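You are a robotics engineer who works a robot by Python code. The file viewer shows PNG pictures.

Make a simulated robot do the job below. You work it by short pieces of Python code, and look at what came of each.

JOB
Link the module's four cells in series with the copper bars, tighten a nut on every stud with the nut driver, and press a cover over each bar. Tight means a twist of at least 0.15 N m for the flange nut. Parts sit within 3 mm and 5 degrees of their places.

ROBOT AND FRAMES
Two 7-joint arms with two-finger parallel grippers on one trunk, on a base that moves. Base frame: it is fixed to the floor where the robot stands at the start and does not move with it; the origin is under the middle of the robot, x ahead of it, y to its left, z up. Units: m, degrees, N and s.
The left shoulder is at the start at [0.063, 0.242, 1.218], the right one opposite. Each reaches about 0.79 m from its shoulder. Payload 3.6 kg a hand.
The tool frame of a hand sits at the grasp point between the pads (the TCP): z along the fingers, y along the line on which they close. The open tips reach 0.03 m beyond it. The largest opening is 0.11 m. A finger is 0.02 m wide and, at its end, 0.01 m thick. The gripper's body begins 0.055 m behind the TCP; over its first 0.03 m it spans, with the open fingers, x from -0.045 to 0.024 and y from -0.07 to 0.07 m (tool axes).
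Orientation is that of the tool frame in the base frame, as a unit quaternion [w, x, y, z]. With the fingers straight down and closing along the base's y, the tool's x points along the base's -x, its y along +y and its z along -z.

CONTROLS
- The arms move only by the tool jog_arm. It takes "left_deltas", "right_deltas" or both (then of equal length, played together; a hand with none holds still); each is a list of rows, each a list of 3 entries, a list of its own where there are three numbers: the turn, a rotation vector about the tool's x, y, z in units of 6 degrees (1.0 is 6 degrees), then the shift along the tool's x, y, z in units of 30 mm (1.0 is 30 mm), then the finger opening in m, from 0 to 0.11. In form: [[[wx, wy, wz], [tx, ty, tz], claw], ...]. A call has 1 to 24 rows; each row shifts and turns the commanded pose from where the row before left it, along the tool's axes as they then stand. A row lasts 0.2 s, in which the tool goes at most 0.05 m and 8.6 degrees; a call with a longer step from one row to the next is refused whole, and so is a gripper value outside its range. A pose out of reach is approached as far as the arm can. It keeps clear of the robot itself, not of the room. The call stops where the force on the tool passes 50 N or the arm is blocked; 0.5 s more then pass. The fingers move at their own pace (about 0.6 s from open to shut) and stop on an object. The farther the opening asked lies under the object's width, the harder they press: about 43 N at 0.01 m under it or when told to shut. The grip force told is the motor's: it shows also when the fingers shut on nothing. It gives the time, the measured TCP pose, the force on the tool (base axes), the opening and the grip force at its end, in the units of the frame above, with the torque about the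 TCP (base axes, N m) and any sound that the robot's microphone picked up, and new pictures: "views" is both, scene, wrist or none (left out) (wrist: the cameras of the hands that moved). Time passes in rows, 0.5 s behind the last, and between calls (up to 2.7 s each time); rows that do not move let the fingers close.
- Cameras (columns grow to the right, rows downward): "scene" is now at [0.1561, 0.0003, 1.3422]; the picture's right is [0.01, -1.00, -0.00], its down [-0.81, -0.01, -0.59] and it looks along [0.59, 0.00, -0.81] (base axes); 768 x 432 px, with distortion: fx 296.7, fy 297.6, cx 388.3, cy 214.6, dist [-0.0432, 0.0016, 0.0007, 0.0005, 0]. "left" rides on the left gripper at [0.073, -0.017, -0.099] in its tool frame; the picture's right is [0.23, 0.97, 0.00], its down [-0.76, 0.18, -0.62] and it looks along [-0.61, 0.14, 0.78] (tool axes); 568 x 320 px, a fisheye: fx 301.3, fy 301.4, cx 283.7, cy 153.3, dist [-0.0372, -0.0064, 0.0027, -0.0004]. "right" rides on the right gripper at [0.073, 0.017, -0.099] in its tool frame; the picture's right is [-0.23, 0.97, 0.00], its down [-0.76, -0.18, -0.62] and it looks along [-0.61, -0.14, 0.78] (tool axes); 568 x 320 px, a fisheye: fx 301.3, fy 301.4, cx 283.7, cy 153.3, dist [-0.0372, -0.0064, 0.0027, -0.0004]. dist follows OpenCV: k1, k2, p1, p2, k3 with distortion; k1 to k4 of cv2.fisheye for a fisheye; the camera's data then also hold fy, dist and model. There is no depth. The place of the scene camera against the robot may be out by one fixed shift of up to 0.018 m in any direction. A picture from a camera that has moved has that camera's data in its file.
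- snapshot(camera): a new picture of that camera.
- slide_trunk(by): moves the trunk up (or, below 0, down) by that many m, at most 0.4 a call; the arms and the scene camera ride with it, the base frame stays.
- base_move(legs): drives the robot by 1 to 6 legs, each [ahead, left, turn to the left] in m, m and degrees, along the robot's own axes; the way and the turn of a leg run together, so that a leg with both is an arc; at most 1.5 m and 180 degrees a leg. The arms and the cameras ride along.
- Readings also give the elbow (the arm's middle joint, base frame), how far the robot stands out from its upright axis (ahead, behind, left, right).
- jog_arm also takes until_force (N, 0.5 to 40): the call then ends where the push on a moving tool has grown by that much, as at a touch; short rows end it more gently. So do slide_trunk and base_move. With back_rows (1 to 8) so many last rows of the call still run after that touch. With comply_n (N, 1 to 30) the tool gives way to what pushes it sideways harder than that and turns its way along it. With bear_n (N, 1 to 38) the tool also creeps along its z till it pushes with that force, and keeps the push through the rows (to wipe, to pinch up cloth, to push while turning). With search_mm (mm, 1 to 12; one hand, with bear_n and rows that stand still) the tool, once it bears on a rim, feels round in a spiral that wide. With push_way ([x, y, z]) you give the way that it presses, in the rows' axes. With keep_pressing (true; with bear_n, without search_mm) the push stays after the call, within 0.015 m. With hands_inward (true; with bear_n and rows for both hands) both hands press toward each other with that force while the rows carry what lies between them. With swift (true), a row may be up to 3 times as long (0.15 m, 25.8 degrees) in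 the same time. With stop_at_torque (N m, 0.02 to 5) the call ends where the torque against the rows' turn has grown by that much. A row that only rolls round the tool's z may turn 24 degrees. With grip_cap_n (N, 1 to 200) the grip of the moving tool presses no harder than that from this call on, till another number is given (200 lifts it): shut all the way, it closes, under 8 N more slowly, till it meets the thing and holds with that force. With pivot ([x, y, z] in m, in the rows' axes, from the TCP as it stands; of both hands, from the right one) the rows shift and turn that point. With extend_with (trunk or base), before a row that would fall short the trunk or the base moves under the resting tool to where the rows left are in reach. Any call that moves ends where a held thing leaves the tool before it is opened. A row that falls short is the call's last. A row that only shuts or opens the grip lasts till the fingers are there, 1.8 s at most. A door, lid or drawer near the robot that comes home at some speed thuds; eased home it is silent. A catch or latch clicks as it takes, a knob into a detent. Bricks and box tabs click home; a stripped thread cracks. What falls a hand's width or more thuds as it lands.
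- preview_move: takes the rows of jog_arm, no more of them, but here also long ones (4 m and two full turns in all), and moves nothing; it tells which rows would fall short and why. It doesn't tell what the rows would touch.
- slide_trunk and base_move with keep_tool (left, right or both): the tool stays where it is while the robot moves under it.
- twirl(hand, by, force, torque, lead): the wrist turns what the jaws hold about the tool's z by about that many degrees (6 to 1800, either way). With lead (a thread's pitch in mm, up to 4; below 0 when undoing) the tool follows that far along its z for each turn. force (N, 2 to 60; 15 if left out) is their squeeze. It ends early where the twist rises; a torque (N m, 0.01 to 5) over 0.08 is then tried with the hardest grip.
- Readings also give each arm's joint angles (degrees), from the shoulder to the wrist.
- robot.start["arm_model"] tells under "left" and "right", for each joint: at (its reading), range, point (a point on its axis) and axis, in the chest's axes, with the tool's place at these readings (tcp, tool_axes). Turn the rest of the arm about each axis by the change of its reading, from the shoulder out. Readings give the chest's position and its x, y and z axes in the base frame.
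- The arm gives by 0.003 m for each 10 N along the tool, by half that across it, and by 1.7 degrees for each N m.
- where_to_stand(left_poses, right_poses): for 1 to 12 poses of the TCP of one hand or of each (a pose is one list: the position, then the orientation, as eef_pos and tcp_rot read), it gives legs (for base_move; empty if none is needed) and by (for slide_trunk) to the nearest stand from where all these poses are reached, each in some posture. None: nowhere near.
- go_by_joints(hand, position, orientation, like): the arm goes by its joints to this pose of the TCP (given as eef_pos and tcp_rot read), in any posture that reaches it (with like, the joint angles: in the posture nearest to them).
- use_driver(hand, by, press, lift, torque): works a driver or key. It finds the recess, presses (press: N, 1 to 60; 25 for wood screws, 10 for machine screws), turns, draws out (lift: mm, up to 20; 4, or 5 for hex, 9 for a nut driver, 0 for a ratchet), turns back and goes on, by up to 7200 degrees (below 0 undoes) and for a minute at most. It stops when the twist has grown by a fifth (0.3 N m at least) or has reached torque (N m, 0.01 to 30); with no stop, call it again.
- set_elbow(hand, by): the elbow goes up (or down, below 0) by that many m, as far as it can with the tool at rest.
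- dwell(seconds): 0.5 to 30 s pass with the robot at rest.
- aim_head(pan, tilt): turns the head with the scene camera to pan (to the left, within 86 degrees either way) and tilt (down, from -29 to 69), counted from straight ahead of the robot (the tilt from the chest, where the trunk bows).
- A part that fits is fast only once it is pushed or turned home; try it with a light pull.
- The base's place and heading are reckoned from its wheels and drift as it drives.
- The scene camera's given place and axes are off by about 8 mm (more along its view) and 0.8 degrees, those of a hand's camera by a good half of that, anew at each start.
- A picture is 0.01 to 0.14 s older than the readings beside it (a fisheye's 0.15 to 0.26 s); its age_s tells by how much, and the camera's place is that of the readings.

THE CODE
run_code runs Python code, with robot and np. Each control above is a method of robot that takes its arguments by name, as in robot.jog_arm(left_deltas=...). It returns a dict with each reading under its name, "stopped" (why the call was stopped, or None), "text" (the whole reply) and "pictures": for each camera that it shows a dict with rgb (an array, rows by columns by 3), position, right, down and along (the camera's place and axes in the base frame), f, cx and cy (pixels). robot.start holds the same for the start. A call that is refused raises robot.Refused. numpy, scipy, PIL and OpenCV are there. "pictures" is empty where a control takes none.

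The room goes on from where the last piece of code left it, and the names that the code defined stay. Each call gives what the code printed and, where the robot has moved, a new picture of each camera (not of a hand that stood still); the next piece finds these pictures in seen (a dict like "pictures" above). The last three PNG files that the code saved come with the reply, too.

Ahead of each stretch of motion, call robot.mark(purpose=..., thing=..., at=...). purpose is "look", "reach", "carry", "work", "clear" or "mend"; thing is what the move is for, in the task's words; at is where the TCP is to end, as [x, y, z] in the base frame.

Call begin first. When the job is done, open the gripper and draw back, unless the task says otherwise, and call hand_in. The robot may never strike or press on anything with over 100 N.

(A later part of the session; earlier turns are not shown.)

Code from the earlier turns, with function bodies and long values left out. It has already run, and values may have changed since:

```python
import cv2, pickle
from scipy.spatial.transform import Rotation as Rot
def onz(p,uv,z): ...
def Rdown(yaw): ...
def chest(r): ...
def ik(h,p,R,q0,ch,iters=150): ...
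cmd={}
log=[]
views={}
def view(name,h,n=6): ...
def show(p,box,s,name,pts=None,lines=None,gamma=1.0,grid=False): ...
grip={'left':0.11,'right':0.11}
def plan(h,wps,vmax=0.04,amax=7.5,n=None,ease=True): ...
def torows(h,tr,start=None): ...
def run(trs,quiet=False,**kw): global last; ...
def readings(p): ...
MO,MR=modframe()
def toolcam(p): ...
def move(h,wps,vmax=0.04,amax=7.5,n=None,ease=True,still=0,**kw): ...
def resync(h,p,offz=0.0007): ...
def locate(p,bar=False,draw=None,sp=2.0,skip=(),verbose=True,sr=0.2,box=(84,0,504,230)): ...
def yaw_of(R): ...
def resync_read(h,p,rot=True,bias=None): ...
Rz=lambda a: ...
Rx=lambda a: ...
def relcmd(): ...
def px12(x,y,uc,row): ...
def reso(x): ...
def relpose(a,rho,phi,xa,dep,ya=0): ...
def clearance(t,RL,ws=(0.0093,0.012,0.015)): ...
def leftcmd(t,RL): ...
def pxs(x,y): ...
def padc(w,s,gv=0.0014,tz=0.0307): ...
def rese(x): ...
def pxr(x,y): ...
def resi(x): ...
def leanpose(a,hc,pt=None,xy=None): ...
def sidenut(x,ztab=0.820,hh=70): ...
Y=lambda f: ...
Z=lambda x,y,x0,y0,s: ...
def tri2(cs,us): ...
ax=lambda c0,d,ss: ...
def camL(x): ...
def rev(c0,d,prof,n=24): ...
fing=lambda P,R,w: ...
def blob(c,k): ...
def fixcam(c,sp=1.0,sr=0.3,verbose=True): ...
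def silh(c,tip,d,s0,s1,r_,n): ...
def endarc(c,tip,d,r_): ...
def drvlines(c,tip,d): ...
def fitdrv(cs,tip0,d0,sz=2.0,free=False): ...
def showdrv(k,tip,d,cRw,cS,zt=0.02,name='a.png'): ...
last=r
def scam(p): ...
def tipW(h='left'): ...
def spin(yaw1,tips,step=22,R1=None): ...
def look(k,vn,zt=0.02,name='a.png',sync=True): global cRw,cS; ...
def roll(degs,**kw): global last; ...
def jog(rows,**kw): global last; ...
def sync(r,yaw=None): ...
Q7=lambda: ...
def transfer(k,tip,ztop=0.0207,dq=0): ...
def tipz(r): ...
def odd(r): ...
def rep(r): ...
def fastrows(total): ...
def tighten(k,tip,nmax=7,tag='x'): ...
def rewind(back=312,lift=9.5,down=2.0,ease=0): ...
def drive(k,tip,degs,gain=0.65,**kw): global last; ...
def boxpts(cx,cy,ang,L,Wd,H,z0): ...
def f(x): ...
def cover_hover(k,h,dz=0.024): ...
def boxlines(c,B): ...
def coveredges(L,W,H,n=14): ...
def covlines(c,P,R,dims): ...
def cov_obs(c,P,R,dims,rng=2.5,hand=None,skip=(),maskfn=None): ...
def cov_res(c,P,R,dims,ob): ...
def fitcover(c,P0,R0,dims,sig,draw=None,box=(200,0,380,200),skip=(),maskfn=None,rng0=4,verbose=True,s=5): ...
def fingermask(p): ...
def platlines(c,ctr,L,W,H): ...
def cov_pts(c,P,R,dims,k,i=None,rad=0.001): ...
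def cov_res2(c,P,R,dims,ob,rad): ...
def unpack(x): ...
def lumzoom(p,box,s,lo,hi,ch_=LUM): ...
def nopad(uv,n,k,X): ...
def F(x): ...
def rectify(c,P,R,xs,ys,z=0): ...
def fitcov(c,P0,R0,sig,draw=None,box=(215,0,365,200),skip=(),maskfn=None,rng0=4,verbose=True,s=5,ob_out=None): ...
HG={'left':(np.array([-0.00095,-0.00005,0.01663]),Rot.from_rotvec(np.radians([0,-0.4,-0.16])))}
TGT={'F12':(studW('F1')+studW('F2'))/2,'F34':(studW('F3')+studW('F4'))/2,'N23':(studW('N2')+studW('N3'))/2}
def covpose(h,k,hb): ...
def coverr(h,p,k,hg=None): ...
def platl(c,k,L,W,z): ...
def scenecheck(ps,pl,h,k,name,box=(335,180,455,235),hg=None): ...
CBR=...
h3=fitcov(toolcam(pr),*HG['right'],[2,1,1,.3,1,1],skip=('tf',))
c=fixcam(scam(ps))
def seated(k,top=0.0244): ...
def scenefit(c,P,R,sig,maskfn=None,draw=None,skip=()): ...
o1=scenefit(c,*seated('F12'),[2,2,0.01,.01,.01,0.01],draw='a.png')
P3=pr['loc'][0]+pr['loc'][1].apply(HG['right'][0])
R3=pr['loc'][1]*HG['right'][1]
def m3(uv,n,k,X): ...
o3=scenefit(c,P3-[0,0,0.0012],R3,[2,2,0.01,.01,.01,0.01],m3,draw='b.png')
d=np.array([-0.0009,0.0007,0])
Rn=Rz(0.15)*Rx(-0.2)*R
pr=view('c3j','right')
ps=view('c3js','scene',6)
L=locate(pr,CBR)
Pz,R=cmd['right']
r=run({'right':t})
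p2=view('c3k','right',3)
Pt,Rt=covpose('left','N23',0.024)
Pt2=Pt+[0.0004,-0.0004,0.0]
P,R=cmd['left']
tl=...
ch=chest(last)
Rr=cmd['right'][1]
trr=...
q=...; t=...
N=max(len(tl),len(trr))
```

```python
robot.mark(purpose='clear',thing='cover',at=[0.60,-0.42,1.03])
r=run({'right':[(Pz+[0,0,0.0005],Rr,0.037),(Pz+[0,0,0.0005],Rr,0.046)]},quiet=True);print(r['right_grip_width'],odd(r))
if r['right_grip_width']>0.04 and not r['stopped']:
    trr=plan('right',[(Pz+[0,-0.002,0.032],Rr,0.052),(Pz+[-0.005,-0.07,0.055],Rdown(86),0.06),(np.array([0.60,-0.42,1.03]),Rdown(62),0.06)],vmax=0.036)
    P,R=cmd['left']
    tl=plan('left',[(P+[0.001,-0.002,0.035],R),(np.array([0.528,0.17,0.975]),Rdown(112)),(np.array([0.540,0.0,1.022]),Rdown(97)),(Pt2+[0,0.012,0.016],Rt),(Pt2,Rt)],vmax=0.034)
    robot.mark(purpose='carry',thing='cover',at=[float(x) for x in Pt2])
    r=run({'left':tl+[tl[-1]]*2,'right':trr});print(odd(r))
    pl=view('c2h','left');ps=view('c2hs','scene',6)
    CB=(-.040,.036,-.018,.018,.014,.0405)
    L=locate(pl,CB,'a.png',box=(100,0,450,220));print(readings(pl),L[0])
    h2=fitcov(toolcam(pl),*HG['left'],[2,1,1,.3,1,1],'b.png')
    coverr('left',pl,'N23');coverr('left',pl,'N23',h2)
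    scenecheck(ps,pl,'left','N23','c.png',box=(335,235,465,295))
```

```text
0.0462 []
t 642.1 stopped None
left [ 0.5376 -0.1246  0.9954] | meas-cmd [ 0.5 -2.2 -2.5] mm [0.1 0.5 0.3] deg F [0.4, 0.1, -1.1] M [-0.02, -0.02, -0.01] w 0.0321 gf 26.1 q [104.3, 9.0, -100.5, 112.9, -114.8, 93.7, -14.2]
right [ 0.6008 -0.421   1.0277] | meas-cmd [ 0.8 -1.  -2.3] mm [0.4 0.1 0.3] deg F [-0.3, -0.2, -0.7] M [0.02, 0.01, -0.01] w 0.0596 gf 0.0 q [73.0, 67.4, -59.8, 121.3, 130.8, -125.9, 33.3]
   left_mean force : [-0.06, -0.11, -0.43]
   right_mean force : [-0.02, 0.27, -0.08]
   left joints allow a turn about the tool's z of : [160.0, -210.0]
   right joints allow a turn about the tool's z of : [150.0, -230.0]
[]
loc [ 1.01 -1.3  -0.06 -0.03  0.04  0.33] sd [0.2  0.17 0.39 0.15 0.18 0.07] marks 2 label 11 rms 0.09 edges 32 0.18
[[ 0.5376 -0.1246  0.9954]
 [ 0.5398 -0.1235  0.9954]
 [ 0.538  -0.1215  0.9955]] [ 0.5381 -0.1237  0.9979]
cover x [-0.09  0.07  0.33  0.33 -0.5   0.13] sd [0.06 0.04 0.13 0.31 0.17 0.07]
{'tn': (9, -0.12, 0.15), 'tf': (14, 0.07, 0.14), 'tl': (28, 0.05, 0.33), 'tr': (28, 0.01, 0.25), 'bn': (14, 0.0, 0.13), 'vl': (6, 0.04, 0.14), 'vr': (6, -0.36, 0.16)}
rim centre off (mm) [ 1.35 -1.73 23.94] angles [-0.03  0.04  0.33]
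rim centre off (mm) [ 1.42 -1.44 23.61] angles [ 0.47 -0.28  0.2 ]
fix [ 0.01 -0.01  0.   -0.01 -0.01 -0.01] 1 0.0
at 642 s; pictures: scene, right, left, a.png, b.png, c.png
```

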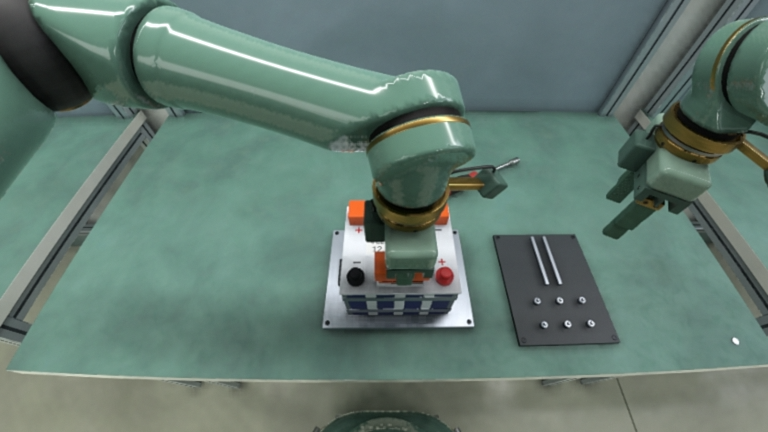

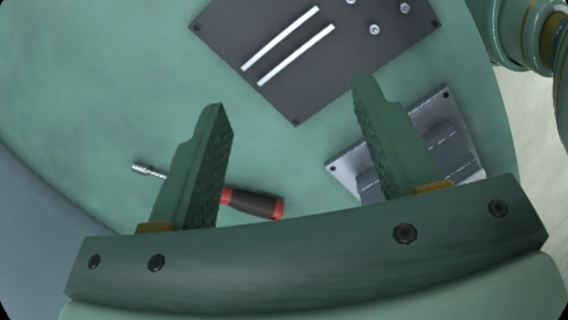

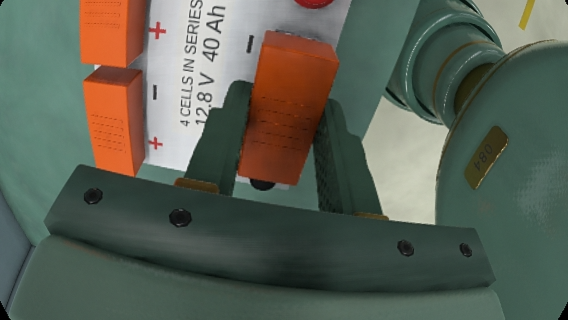

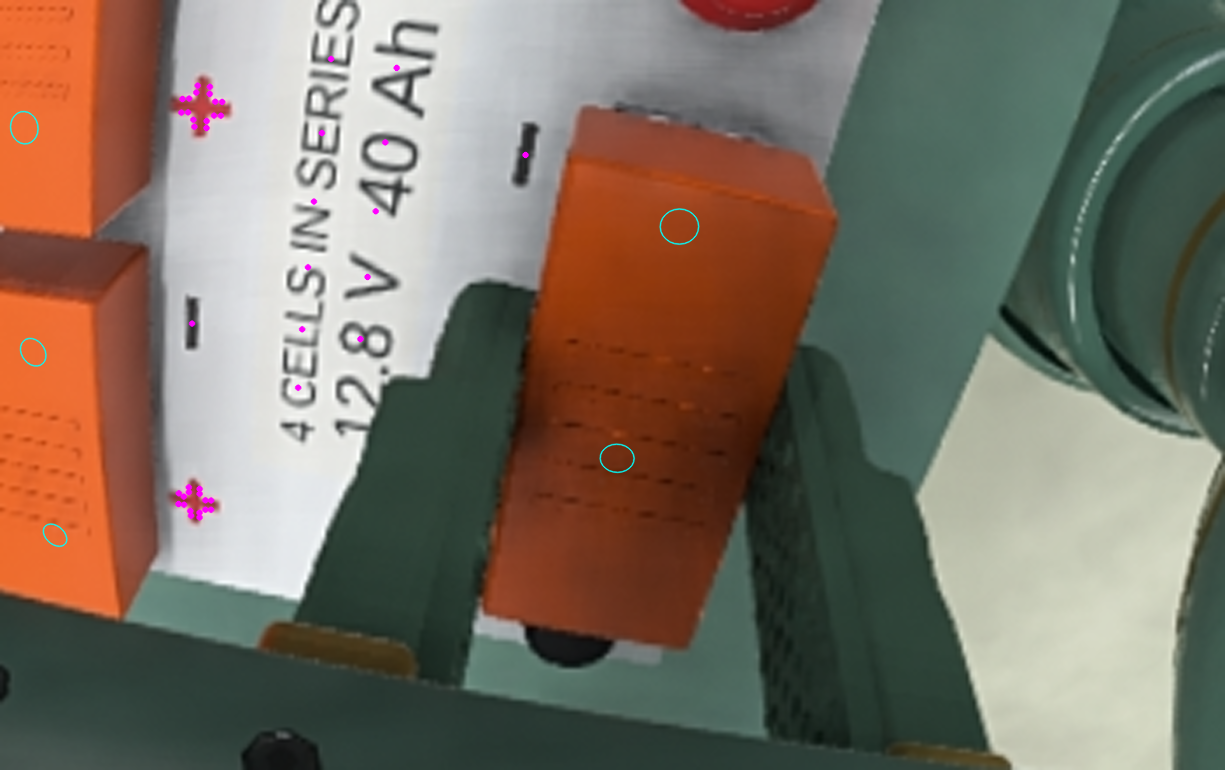

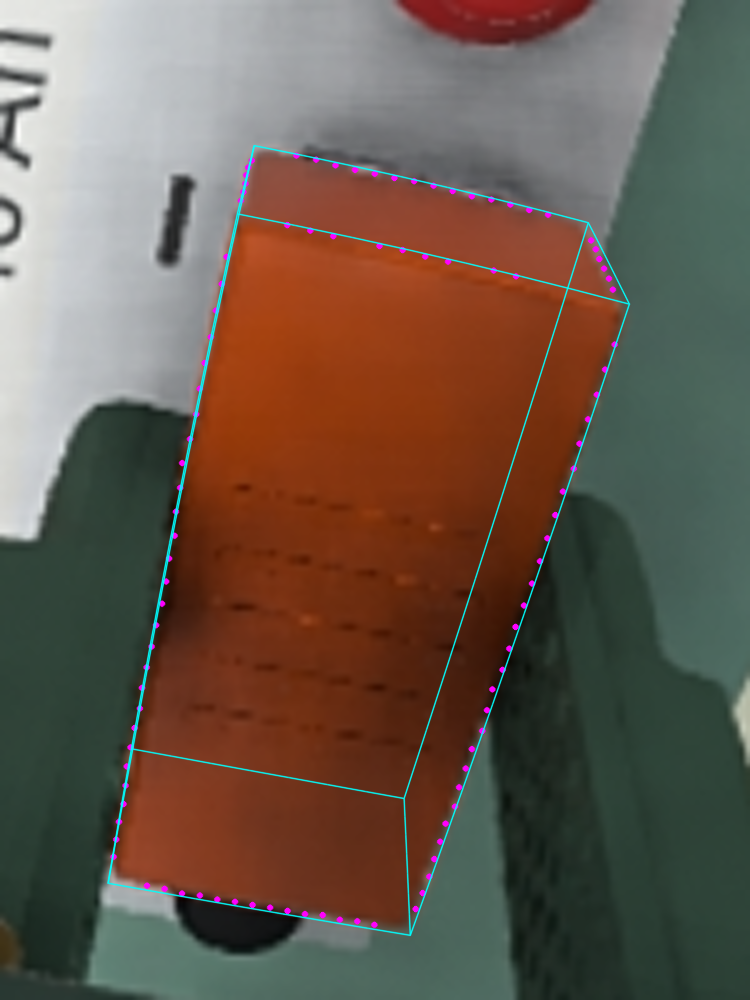

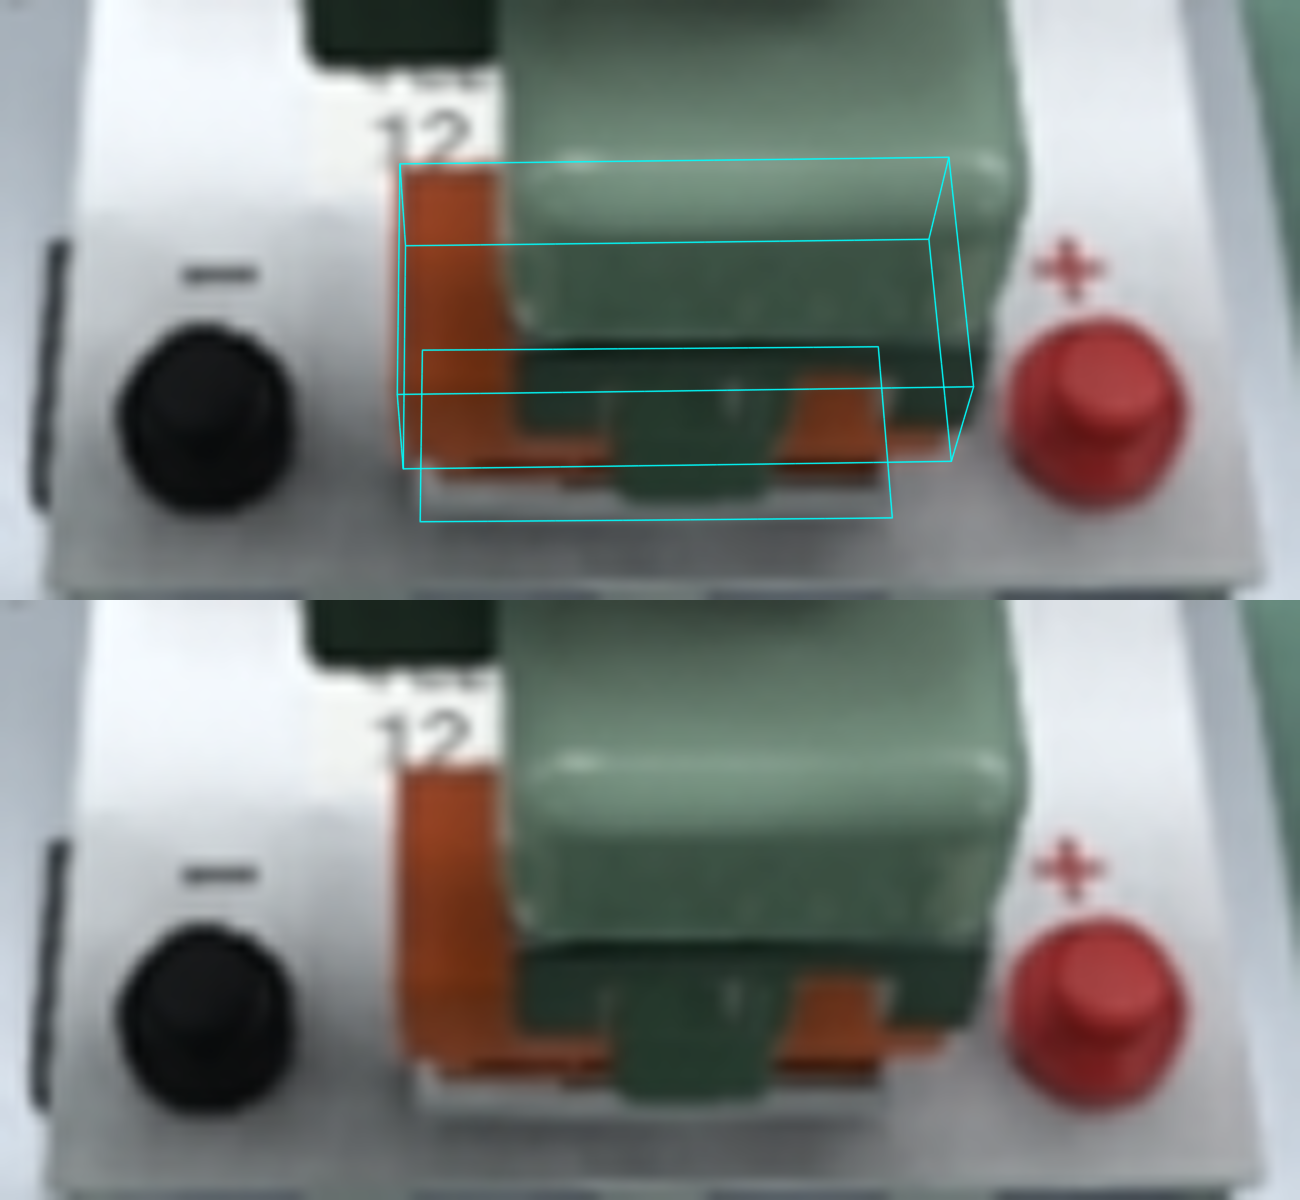

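```python
P,R=cmd['left'];d=np.array([-0.00135,0.0014,0]);Pn=P+d+[0,0,-0.0170];Rn=Rz(-0.27)*R
robot.mark(purpose='carry',thing='cover',at=[float(x) for x in Pn])
r=move('left',[(P+d*0.85+[0,0,-0.005],Rn),(Pn,Rn)],n=5,still=2,until_force=4)
pl=view('c2i','left');ps=view('c2is','scene',6)
L=locate(pl,CB,'a.png',box=(100,0,450,220))
h2=fitcov(toolcam(pl),*HG['left'],[2,1,1,.3,1,1])
coverr('left',pl,'N23');coverr('left',pl,'N23',h2)
scenecheck(ps,pl,'left','N23','c.png',box=(335,235,465,295))
```

```text
t 643.6 stopped None
left [ 0.538  -0.1201  0.9803] | meas-cmd [ 2.3  0.9 -0.6] mm [0.1 0.4 0. ] deg F [0.4, -0.2, 0.5] M [-0.01, 0.05, -0.01] w 0.0321 gf 25.8 q [102.6, 8.9, -102.2, 112.9, -116.5, 92.2, -13.7]
   left_mean force : [0.4, -0.38, -0.15]
   right_mean force : [-0.05, 0.12, -0.01]
   left joints allow a turn about the tool's z of : [160.0, -210.0]
loc [ 2.29 -1.13  0.06  0.06  0.08  0.14] sd [0.15 0.15 0.36 0.14 0.18 0.07] marks 2 label 11 rms 0.09 edges 32 0.18
cover x [-0.05  0.08  0.27  0.45 -0.56  0.11] sd [0.06 0.04 0.13 0.34 0.16 0.08]
{'tn': (11, -0.13, 0.19), 'tf': (14, 0.09, 0.12), 'tl': (28, 0.08, 0.35), 'tr': (28, -0.06, 0.23), 'bn': (14, -0.05, 0.1), 'vl': (6, 0.02, 0.06), 'vr': (6, -0.39, 0.2)}
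rim centre off (mm) [ 1.29 -0.1   7.06] angles [ 0.06  0.08 -0.13]
rim centre off (mm) [1.4  0.18 6.8 ] angles [ 0.62 -0.37 -0.24]
fix [ 0.02 -0.01  0.01 -0.   -0.02 -0.  ] 1 0.0
at 644 s; pictures: scene, left, a.png, c.png
```

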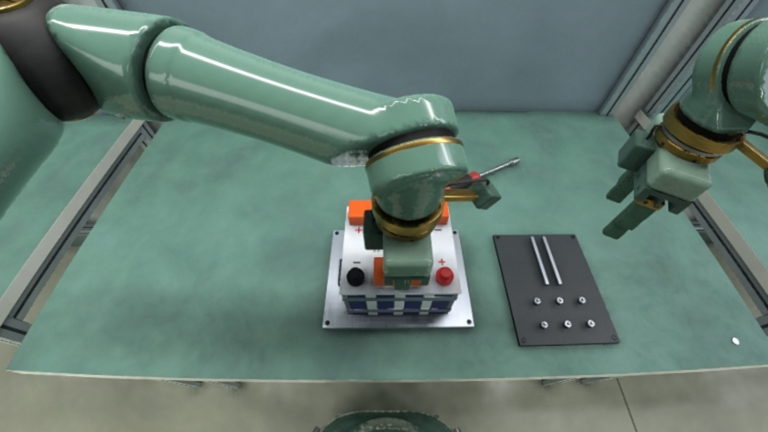

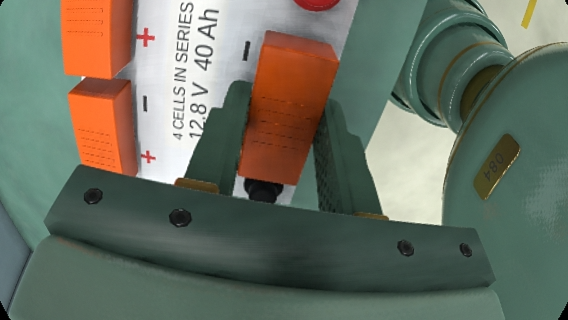

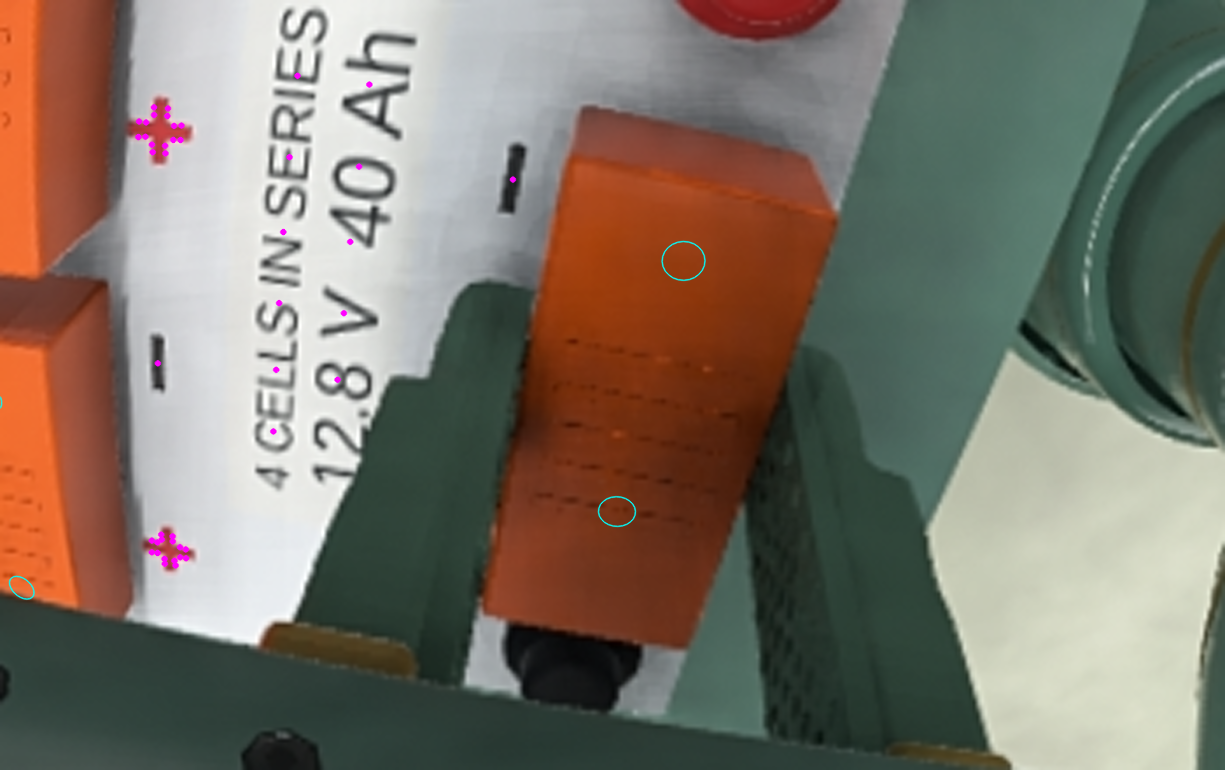

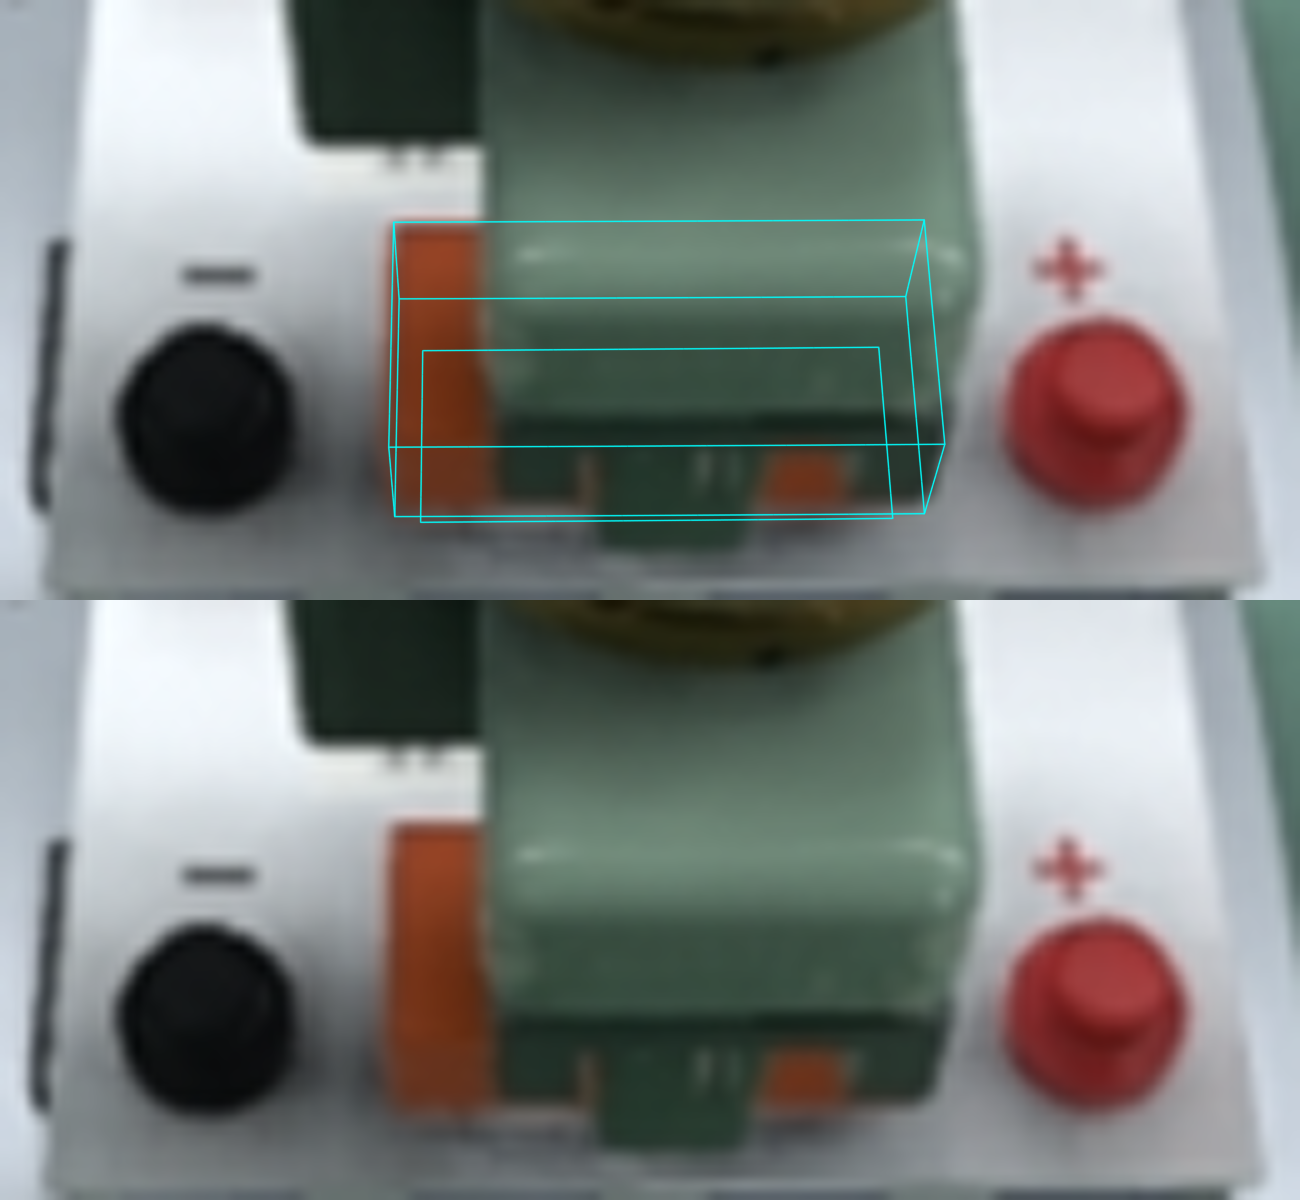

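```python
P,R=cmd['left'];d=np.array([-0.00135,-0.0001,0]);Rn=Rz(0.15)*Rx(-0.15)*R
robot.mark(purpose='work',thing='cover',at=[0.5366,-0.122,0.974])
t=[(P+d+[0,0,-0.0002],Rn,grip['left'])]+[(P+d+[0,0,-z*1e-3],Rn,grip['left']) for z in (0.8,2.0,3.4,4.9,6.4,7.9,9.4,10.8,11.6)]
r=run({'left':t+[t[-1]]},until_force=12);print(odd(r))
pl=view('c2j','left');ps=view('c2js','scene',6)
L=locate(pl,CB)
h2=fitcov(toolcam(pl),*HG['left'],[2,1,1,.3,1,1])
coverr('left',pl,'N23');coverr('left',pl,'N23',h2)
scenecheck(ps,pl,'left','N23','c.png',box=(335,235,465,295))
```

```text
t 646.2 stopped stopped in row 10 (left hand): the force on the tool changed by as much as was asked; the commanded pose now lies on the row's line, as far along as the tool got
left [ 0.5362 -0.1211  0.972 ] | meas-cmd [ 1.8 -0.   2.7] mm [ 0.4  0.3 -0.1] deg F [-0.7, 1.0, 1.3] M [0.05, 0.04, -0.02] w 0.0321 gf 26.4 q [102.1, 8.6, -102.8, 113.0, -117.3, 91.8, -13.0]
   left joints allow a turn about the tool's z of : [160.0, -210.0]
   heard : snap
   stopped in row 10 (left hand) : the force on the tool changed by as much as was asked; the commanded pose now lies on the row's line, as far along as the tool got
['heard']
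loc [ 2.21 -1.48  6.05  0.28 -0.03  0.  ] sd [0.14 0.14 0.37 0.17 0.17 0.07] marks 2 label 11 rms 0.09 edges 32 0.22
cover x [-0.05  0.07  0.22  0.55 -0.77  0.13] sd [0.06 0.04 0.13 0.36 0.16 0.08]
{'tn': (14, -0.17, 0.29), 'tf': (14, 0.05, 0.13), 'tl': (28, 0.08, 0.32), 'tr': (28, -0.04, 0.23), 'bn': (14, -0.03, 0.1), 'vl': (6, 0.08, 0.14), 'vr': (6, -0.38, 0.17)}
rim centre off (mm) [-0.07 -0.49  1.45] angles [ 0.13 -0.03 -0.12]
rim centre off (mm) [ 0.09 -0.13  1.23] angles [ 0.9  -0.58 -0.25]
fix [-0.02  0.01 -0.01  0.01  0.01  0.01] 1 0.0
at 646 s; pictures: scene, left, c.png
```

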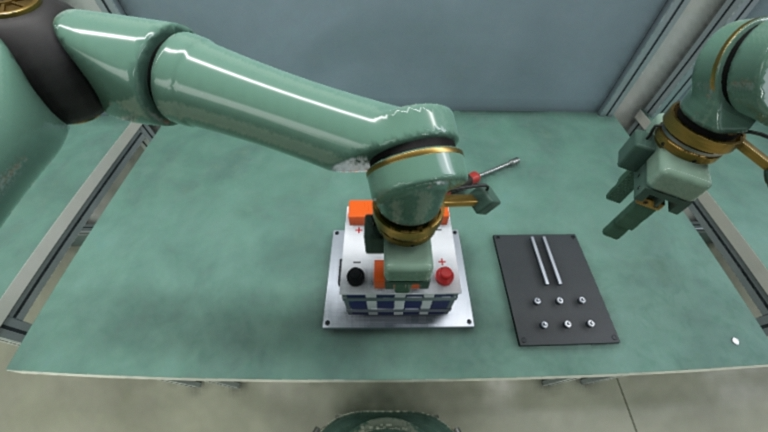

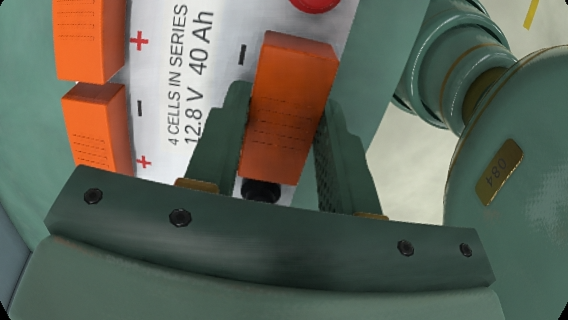

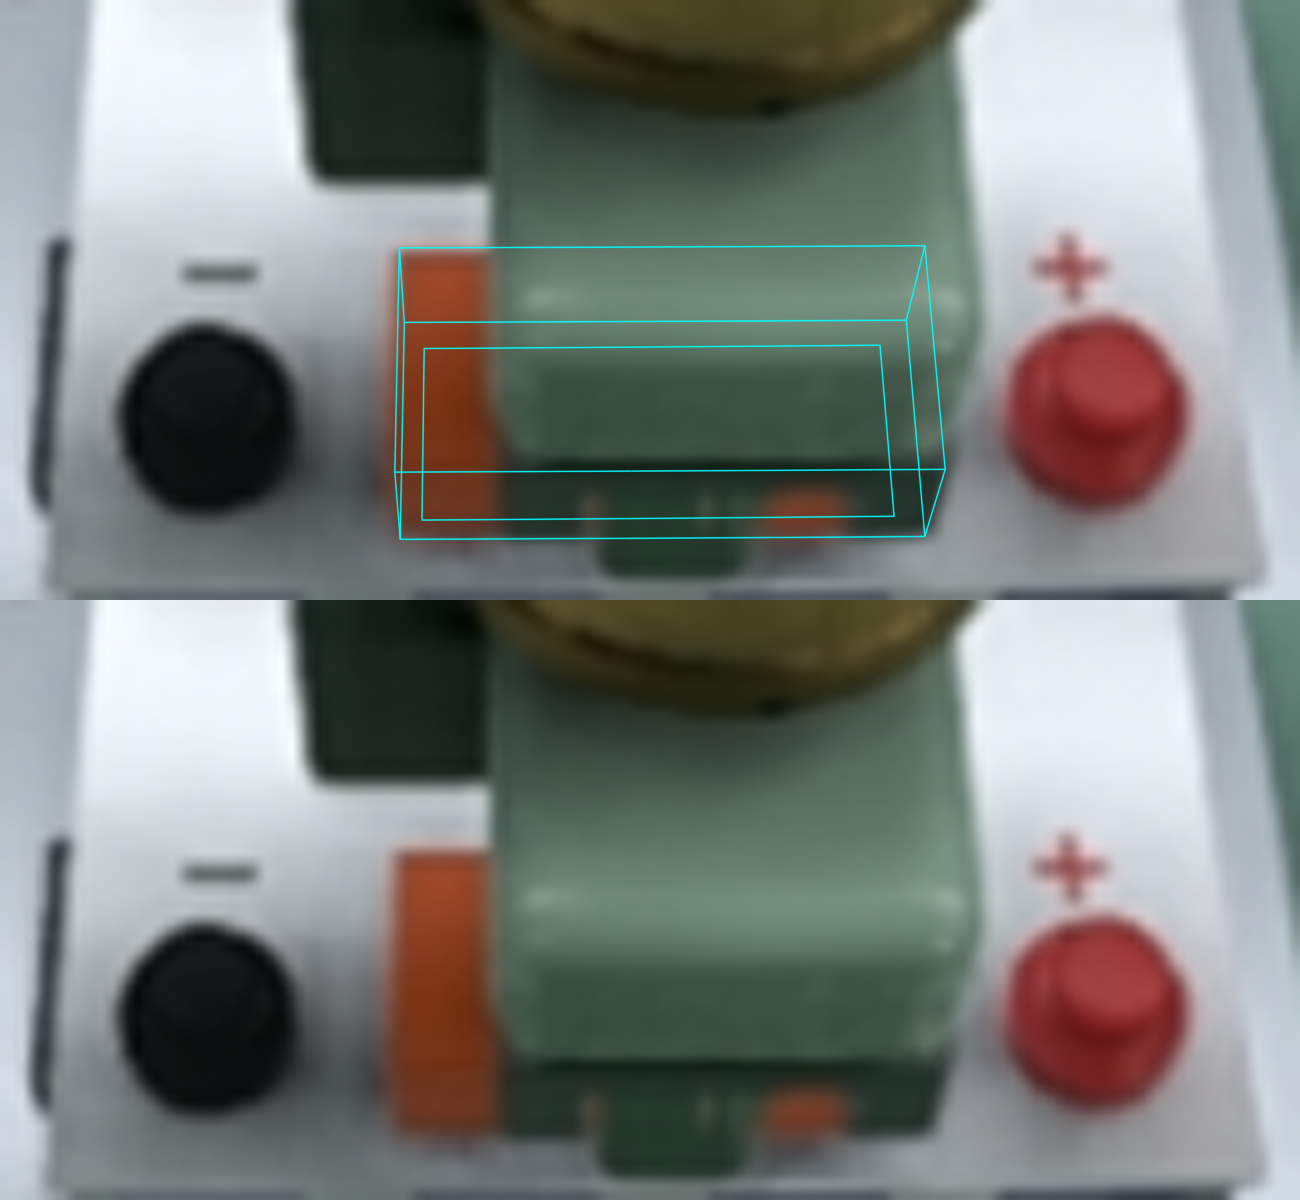

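```python
resync('left',pl,0.0003)
Pz,R=cmd['left'];z0=last['left_eef_pos'][2]
robot.mark(purpose='work',thing='cover',at=[float(x) for x in Pz])
r=run({'left':[(Pz+[0,0,z*1e-3],R,grip['left']) for z in (1.0,1.6,1.6,1.6,1.6)]});print(odd(r))
ok=r['left_mean force'][2]<-1.2 and abs(r['left_eef_pos'][2]-z0)<0.0006 and not odd(r)
print('holds',ok)
if ok:
    Pe=np.array([0.585,0.17,1.04])
    robot.mark(purpose='clear',thing='cover',at=[float(x) for x in Pe])
    r=run({'left':[(Pz+[0,0,0.0004],R,0.037),(Pz+[0,0,0.0004],R,0.046)]},quiet=True);print(r['left_grip_width'],odd(r))
    if r['left_grip_width']>0.04 and not r['stopped']:
        r=move('left',[(Pz+[0,0.002,0.034],R,0.052),(Pz+[0.012,0.07,0.062],Rdown(93),0.06),(Pe,Rdown(100),0.06)],vmax=0.036,still=1);print(odd(r))
        ps=view('endS','scene',10);pl=view('endL','left',6)
        show(ps,(320,185,480,335),7,'a.png',gamma=0.9)
```

```text
t 647.2 stopped None
left [ 0.5362 -0.121   0.972 ] | meas-cmd [ 1.8  0.1 -4.7] mm [ 0.1  0.1 -0.1] deg F [0.3, -3.0, -3.8] M [0.29, -0.09, 0.04] w 0.0321 gf 25.8 q [102.1, 8.9, -102.8, 113.4, -117.5, 91.6, -12.7]
   left_mean force : [0.67, -3.9, -3.93]
   right_mean force : [-0.21, 0.01, 0.1]
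   left joints allow a turn about the tool's z of : [160.0, -210.0]
[]
holds True
0.0464 []
t 650.8 stopped None
left [0.5857 0.1696 1.0389] | meas-cmd [ 0.7 -0.4 -1.1] mm [-0.   0.3 -0. ] deg F [-0.6, 0.8, 0.3] M [0.0, 0.0, -0.02] w 0.0602 gf 0.1 q [117.2, 63.0, -111.3, 125.5, -114.5, 99.2, -50.0]
   left joints allow a turn about the tool's z of : [120.0, -230.0]
[]
at 651 s; pictures: scene, left, a.png
```

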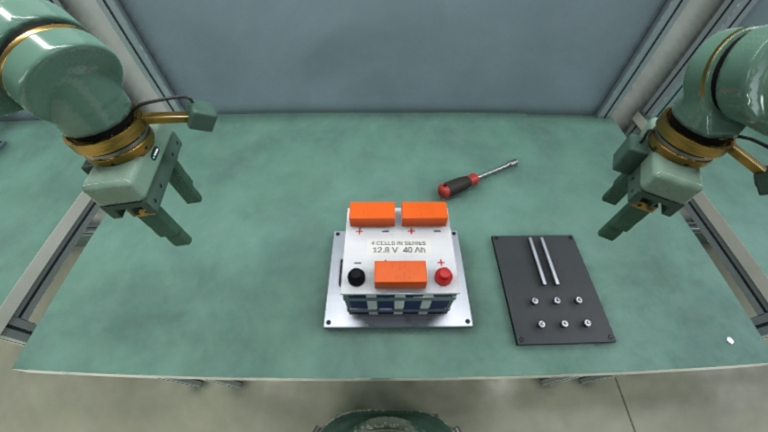

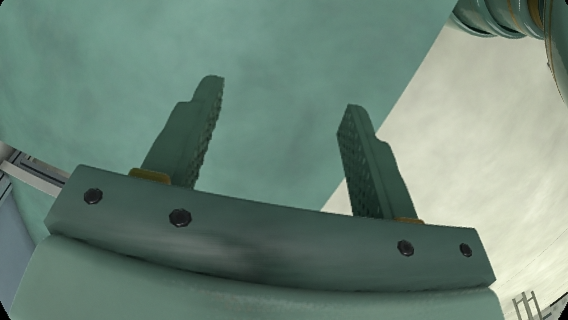

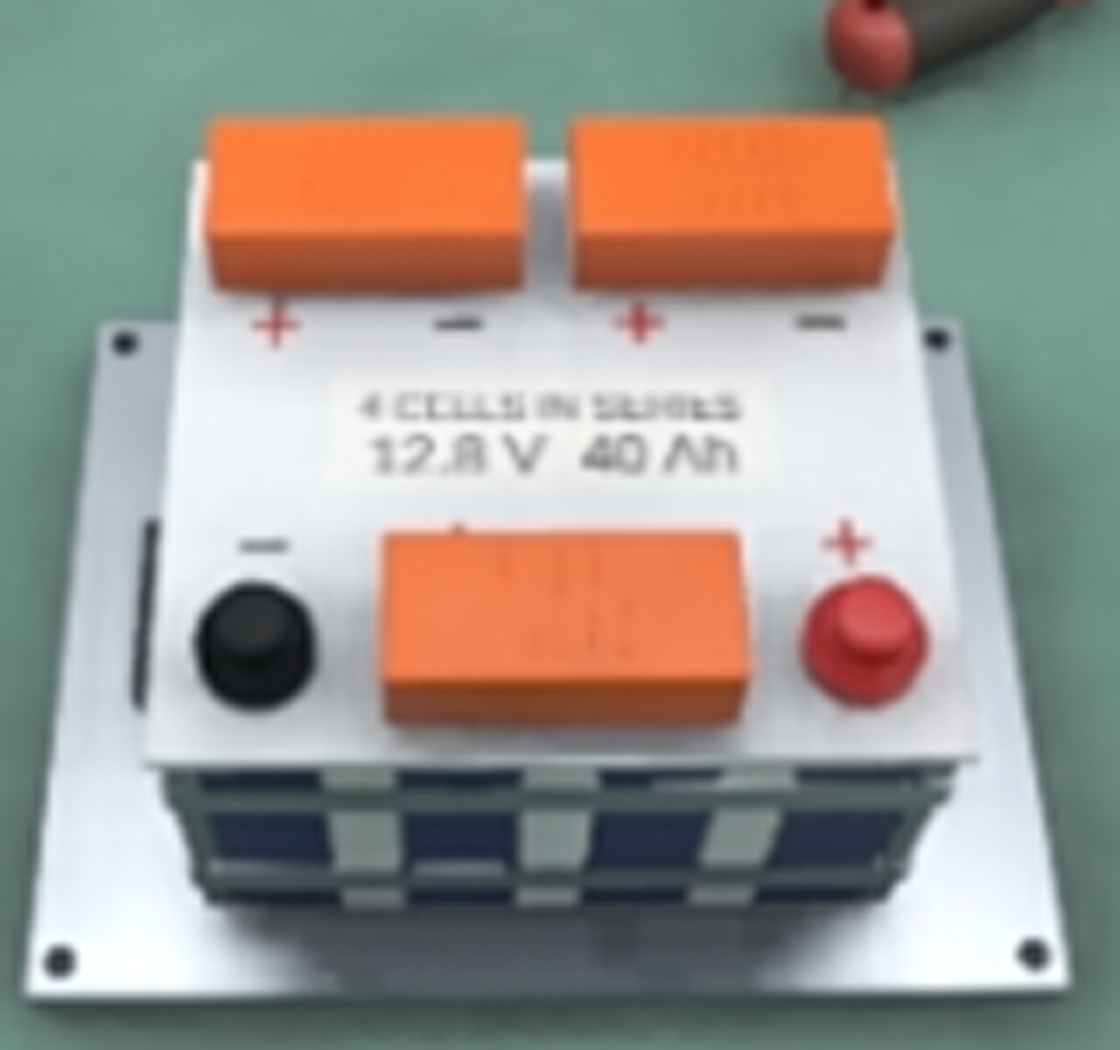

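```python
c=fixcam(scam(views['endS']))
for k in TGT:
    o=fitcov(c,*seated(k),[2,2,0.01,.01,.01,2],rng0=2,verbose=False)
    print(k,(MR.inv().apply(o[0]-TGT[k])*1e3).round(1),(o[1]*seated(k)[1].inv()).as_rotvec(degrees=True).round(1))
print([(r['t'],r['heard']) for r in log if 'heard' in r])
print('max force',max((float(np.linalg.norm(r[h+'_wrist_force'])),r['t'],h) for r in log for h in('left','right')))
print(set(r['stopped'].split(':')[1][:60] if ':' in r['stopped'] else r['stopped'] for r in log if r['stopped']))
c0=scam(views['s1'])
def redends(c):
    im=c['rgb'].astype(int);m=np.zeros(im.shape[:2],bool);m[150:200,432:490]=True
    m&=(im[...,0]-im[...,1]>45);n,l,st,ce=cv2.connectedComponentsWithStats(m.astype(np.uint8))
    return onz(c,ce[1:][st[1:,4]>12],0.838)
print(redends(c0),redends(c))
```

```text
fix [-0.03  0.04 -0.01  0.03  0.02  0.02] 1 0.0
F12 [-0.6  0.1 24.4] [-0.  -0.  -0.1]
F34 [-0.7  0.9 24.4] [-0.  -0.  -0.1]
N23 [-0.   0.5 24.4] [ 0.  -0.  -0.2]
[(623.5, 'snap'), (636.8, 'snap'), (646.2, 'snap')]
max force (13.809417076763232, 624.6, 'left')
{' the force on the tool changed by as much as was asked (hand', ' the force on the tool changed by as much as was asked; the ', 'the bit has found no recess', ' the torque grew by the amount asked; the commanded pose is '}
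[[ 0.8215 -0.2994  0.838 ]
 [ 0.7842 -0.2274  0.838 ]] [[ 0.8213 -0.299   0.838 ]
 [ 0.7848 -0.2271  0.838 ]]
at 651 s; pictures: none, as the robot has not moved
```

Request:
hand_in()

```text
Handed in.
```

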